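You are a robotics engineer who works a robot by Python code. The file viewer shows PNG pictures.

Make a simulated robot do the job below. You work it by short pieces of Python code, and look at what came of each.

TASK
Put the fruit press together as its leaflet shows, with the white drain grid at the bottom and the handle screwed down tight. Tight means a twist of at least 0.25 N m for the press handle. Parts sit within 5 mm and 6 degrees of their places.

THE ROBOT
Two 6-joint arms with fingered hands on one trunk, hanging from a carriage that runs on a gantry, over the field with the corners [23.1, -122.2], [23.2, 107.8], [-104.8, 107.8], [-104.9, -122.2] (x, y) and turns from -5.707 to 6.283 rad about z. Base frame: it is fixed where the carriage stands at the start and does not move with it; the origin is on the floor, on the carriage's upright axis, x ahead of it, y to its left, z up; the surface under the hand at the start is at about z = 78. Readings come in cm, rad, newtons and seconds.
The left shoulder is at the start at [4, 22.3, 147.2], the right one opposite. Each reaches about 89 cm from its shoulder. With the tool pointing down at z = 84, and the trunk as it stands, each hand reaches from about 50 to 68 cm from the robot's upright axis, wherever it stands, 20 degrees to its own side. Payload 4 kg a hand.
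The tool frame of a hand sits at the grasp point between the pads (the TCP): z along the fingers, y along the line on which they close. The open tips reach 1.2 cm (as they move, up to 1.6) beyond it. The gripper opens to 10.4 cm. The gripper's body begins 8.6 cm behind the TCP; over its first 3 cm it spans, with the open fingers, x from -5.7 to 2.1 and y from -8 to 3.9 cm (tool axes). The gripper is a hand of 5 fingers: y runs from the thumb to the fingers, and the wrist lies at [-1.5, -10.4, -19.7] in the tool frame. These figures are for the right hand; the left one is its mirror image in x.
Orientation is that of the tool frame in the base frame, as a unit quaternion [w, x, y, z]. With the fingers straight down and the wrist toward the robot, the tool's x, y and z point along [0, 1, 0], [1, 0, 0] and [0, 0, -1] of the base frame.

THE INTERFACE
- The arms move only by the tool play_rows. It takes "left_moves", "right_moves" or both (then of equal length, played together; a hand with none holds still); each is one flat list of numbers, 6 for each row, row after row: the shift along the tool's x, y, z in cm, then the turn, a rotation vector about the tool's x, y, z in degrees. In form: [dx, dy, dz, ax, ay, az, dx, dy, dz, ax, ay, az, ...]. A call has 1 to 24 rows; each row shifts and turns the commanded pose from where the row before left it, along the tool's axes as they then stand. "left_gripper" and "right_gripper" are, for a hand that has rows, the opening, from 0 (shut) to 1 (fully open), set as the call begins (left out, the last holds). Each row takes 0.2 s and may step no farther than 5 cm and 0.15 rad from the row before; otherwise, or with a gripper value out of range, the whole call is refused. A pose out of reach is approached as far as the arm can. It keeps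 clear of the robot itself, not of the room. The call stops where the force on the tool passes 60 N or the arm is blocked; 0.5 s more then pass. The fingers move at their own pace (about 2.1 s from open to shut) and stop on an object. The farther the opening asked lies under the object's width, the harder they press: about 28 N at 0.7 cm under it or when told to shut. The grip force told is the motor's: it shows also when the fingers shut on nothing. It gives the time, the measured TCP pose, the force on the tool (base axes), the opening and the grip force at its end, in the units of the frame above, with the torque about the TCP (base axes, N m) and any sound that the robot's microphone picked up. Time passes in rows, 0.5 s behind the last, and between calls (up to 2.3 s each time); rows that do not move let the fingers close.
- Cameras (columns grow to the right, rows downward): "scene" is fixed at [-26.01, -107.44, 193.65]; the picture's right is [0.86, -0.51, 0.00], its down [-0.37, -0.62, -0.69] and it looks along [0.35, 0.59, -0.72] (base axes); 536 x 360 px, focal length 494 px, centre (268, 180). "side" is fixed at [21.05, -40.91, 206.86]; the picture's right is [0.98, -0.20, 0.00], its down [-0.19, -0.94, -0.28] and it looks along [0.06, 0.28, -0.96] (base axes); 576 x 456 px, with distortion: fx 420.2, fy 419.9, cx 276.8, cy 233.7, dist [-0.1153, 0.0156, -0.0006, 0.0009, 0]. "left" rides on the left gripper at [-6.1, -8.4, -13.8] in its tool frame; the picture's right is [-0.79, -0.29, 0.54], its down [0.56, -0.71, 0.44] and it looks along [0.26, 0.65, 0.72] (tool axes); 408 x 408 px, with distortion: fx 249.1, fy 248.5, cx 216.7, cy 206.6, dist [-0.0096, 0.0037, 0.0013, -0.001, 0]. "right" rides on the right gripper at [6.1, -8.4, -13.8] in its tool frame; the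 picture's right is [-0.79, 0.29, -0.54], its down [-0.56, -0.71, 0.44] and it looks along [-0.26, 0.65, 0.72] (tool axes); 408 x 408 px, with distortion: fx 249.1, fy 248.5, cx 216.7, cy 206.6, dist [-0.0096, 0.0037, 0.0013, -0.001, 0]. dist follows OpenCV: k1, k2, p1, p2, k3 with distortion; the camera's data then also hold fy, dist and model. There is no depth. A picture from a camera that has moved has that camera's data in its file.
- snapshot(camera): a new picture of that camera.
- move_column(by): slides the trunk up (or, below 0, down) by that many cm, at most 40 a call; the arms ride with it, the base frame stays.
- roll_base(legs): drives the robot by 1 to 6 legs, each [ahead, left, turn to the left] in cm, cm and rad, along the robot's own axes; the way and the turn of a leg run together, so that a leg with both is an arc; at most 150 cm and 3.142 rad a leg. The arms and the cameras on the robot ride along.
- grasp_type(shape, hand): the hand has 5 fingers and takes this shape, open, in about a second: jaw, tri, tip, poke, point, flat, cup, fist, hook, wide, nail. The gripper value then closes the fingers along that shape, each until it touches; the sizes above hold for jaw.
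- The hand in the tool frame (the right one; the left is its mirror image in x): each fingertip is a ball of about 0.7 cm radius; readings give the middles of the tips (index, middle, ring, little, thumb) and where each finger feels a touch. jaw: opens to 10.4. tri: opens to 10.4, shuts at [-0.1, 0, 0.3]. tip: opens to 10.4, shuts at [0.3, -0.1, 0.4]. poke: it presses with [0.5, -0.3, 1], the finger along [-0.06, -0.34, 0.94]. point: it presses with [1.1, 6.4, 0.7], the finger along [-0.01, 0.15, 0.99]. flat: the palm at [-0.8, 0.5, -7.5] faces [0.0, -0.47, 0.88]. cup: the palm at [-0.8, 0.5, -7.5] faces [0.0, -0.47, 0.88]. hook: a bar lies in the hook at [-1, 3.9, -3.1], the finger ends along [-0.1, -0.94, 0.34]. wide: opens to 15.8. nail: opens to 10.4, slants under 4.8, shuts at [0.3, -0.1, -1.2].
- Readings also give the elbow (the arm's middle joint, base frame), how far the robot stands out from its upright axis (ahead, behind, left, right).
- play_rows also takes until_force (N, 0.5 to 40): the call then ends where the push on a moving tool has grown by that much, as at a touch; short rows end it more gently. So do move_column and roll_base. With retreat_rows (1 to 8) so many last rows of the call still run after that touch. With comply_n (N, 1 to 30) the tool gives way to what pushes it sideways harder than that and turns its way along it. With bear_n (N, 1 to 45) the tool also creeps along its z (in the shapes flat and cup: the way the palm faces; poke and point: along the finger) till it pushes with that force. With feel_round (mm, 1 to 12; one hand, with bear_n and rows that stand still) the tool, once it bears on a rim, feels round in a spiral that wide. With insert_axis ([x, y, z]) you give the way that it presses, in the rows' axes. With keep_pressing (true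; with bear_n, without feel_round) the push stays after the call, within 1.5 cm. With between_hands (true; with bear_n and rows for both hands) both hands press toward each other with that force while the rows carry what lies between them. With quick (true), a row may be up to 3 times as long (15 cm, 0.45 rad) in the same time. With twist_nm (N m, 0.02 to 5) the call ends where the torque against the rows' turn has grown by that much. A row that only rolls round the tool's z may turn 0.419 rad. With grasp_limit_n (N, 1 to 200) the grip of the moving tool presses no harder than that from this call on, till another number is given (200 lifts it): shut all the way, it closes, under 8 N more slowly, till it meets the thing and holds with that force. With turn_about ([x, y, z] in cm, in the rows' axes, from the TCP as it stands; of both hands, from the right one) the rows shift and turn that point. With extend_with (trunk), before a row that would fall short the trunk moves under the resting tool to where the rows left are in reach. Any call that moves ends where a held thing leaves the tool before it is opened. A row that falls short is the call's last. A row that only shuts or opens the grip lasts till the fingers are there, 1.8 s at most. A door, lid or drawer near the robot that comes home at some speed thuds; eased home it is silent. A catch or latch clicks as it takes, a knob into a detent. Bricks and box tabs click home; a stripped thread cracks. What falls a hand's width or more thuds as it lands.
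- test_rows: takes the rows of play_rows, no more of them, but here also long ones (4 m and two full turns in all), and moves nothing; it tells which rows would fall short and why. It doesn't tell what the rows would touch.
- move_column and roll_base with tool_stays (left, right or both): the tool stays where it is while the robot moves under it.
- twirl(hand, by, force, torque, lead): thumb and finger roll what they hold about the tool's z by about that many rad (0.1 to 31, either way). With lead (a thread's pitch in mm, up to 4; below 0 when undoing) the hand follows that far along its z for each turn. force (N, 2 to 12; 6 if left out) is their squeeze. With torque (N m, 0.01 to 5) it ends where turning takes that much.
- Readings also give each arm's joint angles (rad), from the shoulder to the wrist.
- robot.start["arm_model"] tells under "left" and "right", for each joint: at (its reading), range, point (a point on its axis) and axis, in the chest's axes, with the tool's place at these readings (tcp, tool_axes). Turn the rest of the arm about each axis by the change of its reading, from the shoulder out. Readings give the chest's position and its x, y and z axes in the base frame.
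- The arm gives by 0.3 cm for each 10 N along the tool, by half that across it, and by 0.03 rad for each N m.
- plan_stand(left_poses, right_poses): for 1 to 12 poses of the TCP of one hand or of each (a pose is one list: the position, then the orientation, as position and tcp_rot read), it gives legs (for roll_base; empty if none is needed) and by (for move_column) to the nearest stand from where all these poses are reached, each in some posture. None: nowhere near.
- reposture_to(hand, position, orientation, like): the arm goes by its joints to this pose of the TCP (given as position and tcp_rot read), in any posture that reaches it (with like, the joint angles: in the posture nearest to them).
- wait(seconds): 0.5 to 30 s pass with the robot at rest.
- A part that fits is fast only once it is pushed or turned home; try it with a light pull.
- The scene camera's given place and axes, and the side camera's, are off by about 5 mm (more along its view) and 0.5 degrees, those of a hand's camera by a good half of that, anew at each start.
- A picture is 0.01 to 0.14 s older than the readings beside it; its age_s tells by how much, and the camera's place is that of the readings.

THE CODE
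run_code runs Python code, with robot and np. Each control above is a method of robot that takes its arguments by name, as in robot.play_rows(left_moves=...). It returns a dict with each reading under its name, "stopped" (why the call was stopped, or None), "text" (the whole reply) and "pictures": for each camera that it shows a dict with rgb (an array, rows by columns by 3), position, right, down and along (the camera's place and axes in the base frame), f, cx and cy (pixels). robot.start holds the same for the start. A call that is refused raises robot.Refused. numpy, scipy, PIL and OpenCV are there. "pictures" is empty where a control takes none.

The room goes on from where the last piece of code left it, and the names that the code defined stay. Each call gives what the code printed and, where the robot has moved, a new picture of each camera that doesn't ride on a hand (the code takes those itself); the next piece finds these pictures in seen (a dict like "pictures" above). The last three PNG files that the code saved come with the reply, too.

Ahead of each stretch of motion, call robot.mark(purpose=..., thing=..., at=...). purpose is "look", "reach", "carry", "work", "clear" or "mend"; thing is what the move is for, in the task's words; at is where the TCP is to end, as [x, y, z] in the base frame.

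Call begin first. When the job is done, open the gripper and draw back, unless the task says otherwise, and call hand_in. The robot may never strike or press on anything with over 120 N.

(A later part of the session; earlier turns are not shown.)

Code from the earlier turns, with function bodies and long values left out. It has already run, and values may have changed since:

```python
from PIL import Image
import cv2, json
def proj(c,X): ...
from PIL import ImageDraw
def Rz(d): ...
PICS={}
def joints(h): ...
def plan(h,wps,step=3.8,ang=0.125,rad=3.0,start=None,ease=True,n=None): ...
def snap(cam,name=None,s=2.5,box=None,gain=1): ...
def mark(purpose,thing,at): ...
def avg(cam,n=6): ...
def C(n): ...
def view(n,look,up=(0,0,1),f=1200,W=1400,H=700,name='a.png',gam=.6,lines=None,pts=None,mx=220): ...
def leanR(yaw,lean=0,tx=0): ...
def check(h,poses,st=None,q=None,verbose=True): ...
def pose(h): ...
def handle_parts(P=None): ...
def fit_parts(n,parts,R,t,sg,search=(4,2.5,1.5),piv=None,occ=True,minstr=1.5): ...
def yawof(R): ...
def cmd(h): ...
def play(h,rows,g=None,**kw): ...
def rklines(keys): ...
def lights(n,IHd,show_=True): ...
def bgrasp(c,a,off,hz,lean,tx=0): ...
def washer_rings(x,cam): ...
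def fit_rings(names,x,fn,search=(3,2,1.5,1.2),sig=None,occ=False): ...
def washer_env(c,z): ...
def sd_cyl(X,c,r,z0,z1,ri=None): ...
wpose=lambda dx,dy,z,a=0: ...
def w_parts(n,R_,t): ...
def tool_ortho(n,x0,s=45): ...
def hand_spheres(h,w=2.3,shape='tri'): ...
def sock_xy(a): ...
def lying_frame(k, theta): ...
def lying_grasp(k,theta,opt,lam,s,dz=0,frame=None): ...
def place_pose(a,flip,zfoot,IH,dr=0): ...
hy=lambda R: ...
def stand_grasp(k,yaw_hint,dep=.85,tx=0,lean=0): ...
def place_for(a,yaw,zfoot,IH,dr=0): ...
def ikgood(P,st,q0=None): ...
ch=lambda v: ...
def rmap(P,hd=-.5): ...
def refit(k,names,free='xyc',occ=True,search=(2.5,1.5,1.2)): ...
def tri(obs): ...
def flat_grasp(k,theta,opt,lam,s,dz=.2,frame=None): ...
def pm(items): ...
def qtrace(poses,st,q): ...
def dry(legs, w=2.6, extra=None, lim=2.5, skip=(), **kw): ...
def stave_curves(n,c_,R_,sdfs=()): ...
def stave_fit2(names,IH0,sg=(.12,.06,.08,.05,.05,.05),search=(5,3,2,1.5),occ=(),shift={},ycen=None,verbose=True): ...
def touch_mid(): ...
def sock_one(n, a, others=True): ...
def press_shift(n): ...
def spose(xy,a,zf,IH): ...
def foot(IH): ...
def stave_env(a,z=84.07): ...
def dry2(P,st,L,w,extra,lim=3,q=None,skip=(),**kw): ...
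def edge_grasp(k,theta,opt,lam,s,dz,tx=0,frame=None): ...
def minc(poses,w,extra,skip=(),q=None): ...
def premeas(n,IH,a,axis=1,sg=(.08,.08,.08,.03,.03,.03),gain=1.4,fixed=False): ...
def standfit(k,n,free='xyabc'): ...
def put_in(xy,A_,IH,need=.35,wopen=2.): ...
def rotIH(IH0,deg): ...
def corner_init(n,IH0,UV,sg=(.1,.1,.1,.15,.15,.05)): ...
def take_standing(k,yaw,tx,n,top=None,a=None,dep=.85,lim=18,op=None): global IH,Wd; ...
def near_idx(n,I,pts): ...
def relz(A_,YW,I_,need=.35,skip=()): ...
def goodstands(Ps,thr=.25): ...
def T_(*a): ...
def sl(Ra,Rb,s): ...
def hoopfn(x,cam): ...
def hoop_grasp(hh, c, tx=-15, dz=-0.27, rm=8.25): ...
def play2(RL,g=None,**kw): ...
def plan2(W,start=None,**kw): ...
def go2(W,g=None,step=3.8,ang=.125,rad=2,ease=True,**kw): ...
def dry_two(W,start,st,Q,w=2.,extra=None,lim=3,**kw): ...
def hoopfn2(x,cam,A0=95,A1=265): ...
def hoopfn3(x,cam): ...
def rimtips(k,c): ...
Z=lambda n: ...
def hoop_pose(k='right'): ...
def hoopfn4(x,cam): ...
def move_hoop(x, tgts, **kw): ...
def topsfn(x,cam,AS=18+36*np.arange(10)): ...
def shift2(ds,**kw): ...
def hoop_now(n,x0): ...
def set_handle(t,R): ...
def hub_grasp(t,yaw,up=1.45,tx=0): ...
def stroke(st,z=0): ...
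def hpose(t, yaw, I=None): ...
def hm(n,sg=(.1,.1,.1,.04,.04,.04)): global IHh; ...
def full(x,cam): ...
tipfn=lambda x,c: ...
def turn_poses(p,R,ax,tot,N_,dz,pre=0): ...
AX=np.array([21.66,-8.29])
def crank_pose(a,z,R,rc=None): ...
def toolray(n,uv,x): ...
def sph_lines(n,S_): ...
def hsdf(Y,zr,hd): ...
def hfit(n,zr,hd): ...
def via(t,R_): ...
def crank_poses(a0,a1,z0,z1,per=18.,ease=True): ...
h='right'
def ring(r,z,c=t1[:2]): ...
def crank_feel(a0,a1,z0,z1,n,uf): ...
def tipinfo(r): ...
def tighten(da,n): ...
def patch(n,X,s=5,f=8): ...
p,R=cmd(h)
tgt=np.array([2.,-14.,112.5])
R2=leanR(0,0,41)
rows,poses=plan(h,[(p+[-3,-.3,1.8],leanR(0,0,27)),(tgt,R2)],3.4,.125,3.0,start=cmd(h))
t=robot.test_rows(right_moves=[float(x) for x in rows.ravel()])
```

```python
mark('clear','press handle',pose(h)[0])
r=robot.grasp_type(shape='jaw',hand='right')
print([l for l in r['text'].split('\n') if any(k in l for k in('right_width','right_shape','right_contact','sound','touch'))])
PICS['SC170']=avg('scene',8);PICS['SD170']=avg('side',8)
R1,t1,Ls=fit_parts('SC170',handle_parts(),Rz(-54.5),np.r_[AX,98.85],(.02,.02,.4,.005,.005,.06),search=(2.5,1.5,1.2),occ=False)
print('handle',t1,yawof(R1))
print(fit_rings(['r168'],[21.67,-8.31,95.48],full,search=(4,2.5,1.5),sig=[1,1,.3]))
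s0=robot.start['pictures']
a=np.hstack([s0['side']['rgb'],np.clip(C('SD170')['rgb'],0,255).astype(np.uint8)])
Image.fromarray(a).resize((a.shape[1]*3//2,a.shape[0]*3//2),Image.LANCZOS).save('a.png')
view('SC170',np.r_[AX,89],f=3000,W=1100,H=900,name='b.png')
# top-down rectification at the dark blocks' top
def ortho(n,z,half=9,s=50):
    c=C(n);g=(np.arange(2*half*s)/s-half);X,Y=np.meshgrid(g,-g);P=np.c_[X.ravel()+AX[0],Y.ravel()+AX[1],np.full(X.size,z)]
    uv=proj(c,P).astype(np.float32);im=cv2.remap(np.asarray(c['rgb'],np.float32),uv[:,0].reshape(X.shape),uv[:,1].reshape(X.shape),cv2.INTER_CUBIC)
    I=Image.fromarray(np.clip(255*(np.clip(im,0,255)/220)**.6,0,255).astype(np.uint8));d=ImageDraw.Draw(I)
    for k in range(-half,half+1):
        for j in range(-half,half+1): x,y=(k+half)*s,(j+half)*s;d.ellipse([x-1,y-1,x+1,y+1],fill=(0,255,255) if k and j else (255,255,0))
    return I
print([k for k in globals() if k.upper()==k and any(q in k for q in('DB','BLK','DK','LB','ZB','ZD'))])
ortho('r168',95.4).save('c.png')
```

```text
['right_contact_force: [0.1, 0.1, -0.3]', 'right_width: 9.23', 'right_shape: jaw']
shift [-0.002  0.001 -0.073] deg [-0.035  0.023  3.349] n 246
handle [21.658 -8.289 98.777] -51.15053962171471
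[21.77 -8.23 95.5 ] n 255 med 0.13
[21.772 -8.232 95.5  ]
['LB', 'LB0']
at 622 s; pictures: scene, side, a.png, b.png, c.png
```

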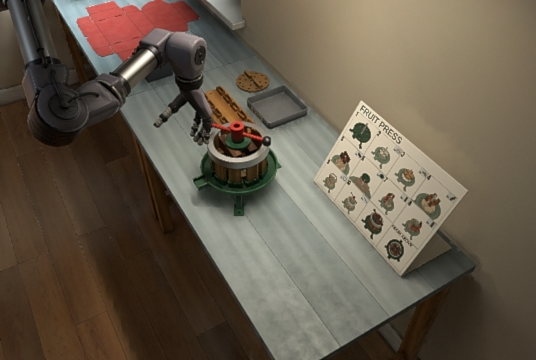

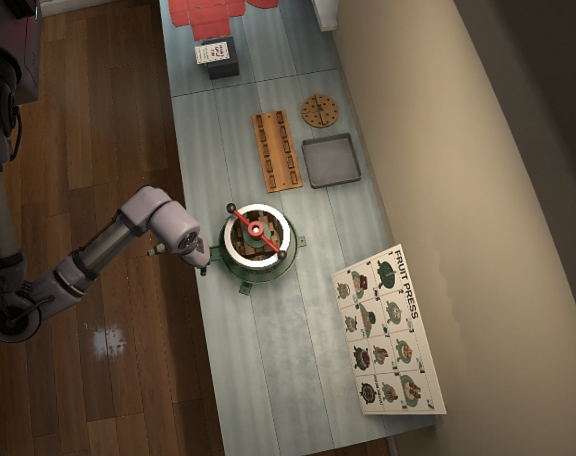

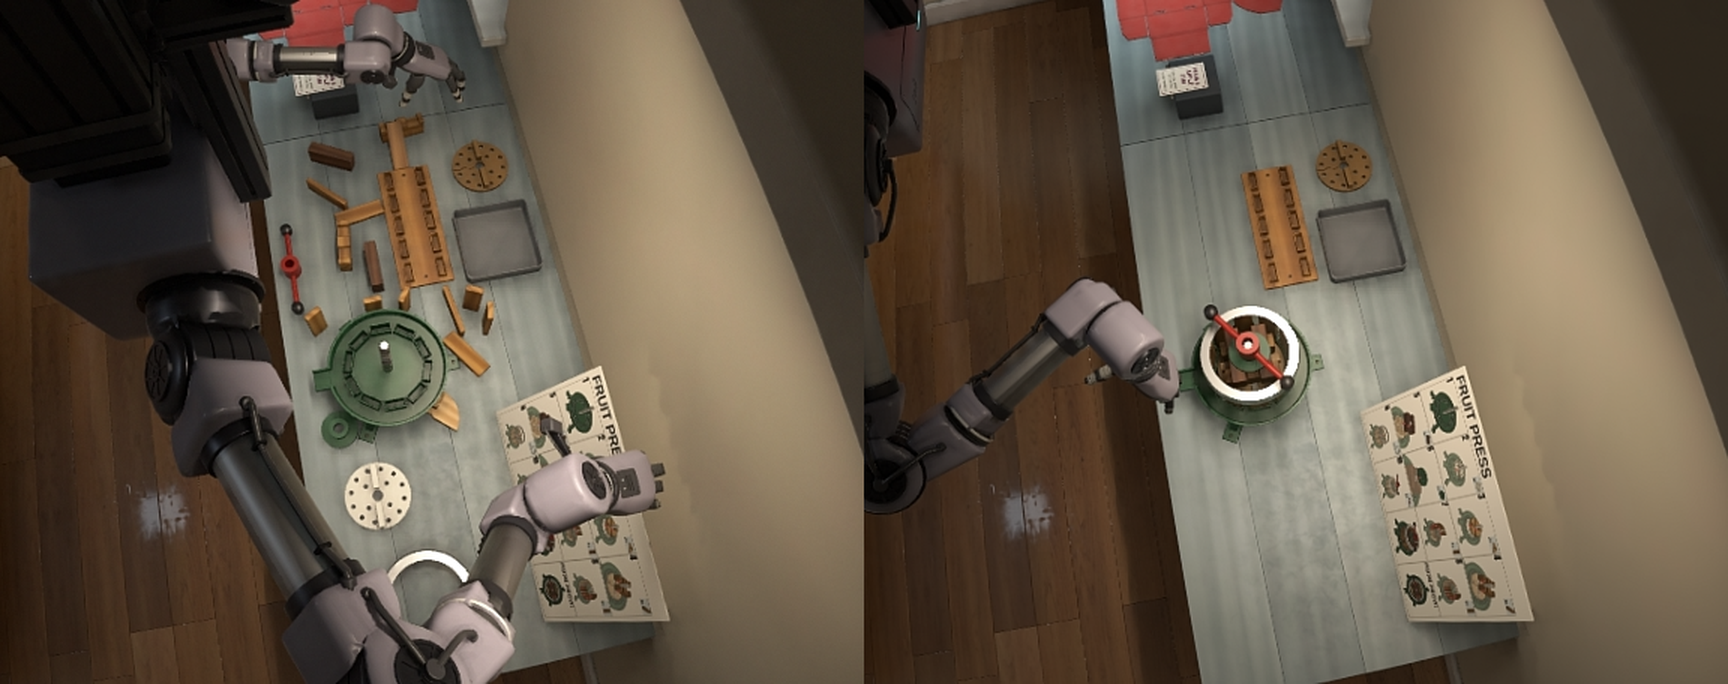

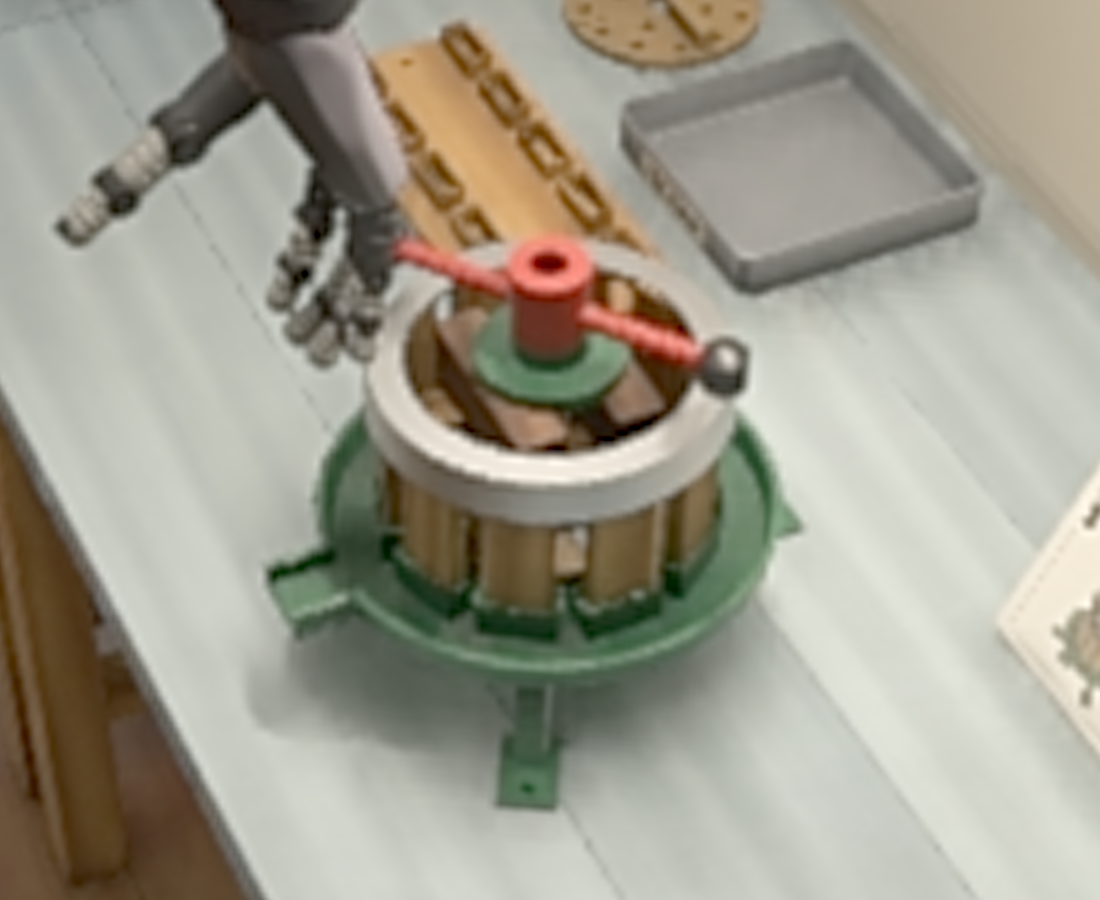

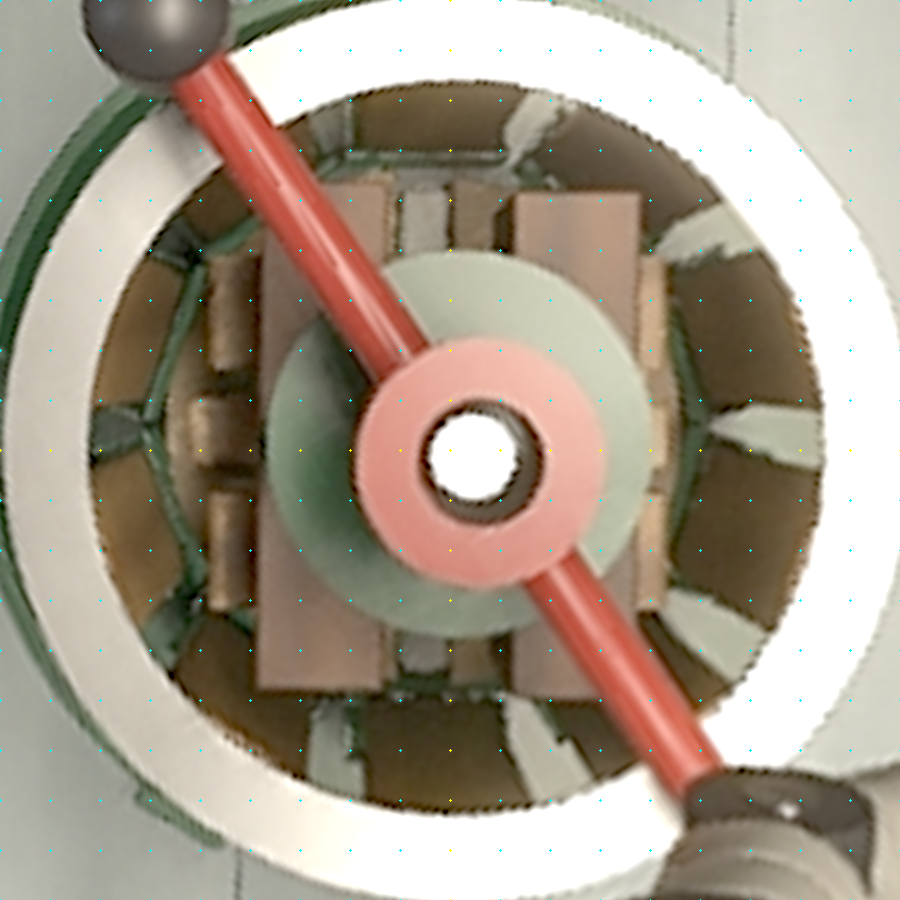

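```python
snap('right','r170')
for n in('r168','r169','r170'):
    fit=fit_parts(n,handle_parts(),Rz(-54.8),np.r_[AX,98.85],(.25,.25,.2,.005,.005,.1),search=(6,4,2.5,1.5),occ=False);print(n,round(yawof(fit[0]),1),np.round(fit[1],2))
Xk=np.r_[AX+9.6*Rz(-54.5)[:2,0],98.85]
A=patch('SC168',Xk,7);B=patch('SC170',Xk,7);A/=A.mean();B/=B.mean()
W=np.eye(2,3,dtype=np.float32);cc,W=cv2.findTransformECC(A,B,W,cv2.MOTION_TRANSLATION);print(cc,W[:,2]/8)
c=C('SC168');print('px per deg',proj(c,np.array([np.r_[AX+9.6*Rz(-53.5)[:2,0],98.85]]))-proj(c,np.array([Xk])))
```

```text
shift [ 0.106  0.075 -0.13 ] deg [-0.309 -0.254  0.019] n 347
r168 -54.8 [21.77 -8.21 98.72]
shift [ 0.075  0.097 -0.073] deg [0.093 0.169 0.038] n 374
r169 -54.8 [21.74 -8.19 98.78]
shift [ 0.095  0.095 -0.084] deg [0.097 0.14  0.049] n 374
r170 -54.8 [21.75 -8.19 98.77]
0.9976383007844973 [0.013 0.018]
px per deg [[ 0.233 -0.358]]
at 624 s; pictures: r170.png
```

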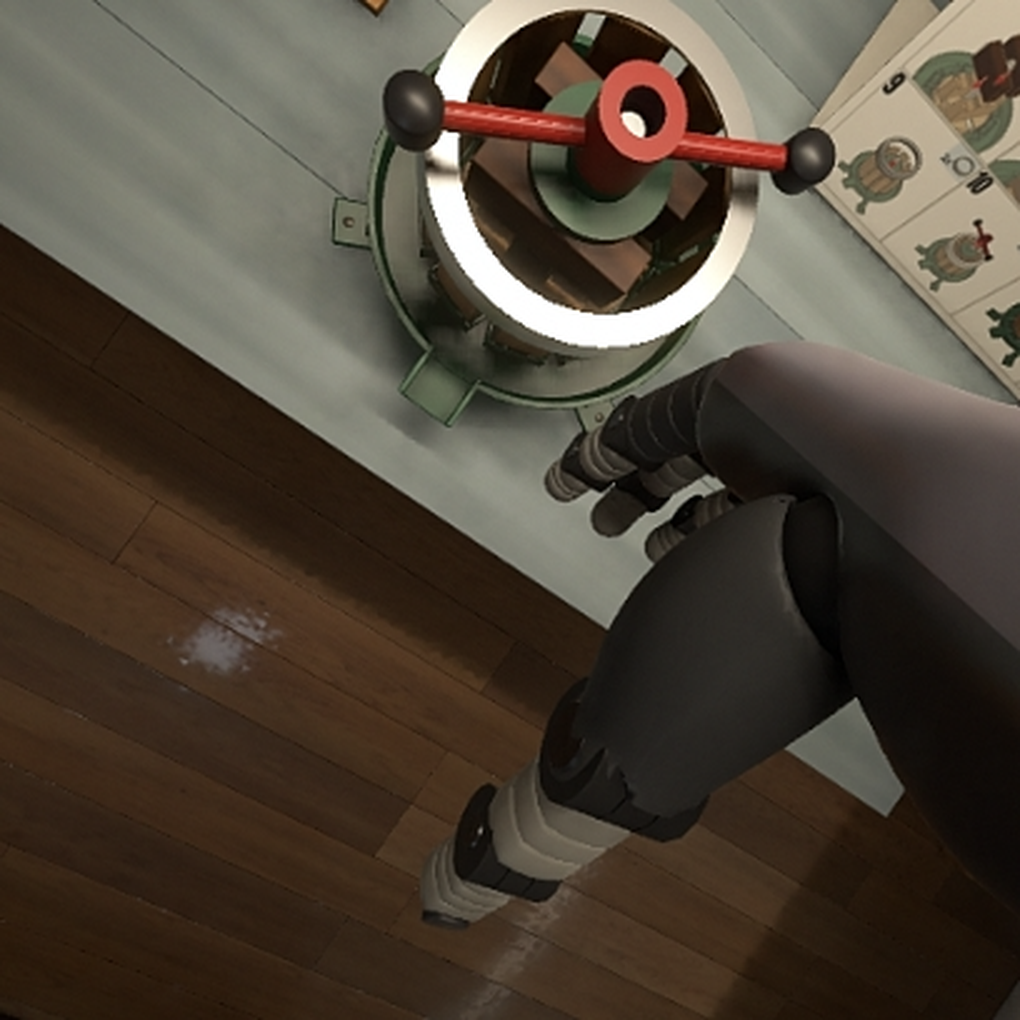

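Request:
hand_in()

```text
Handed in.
```

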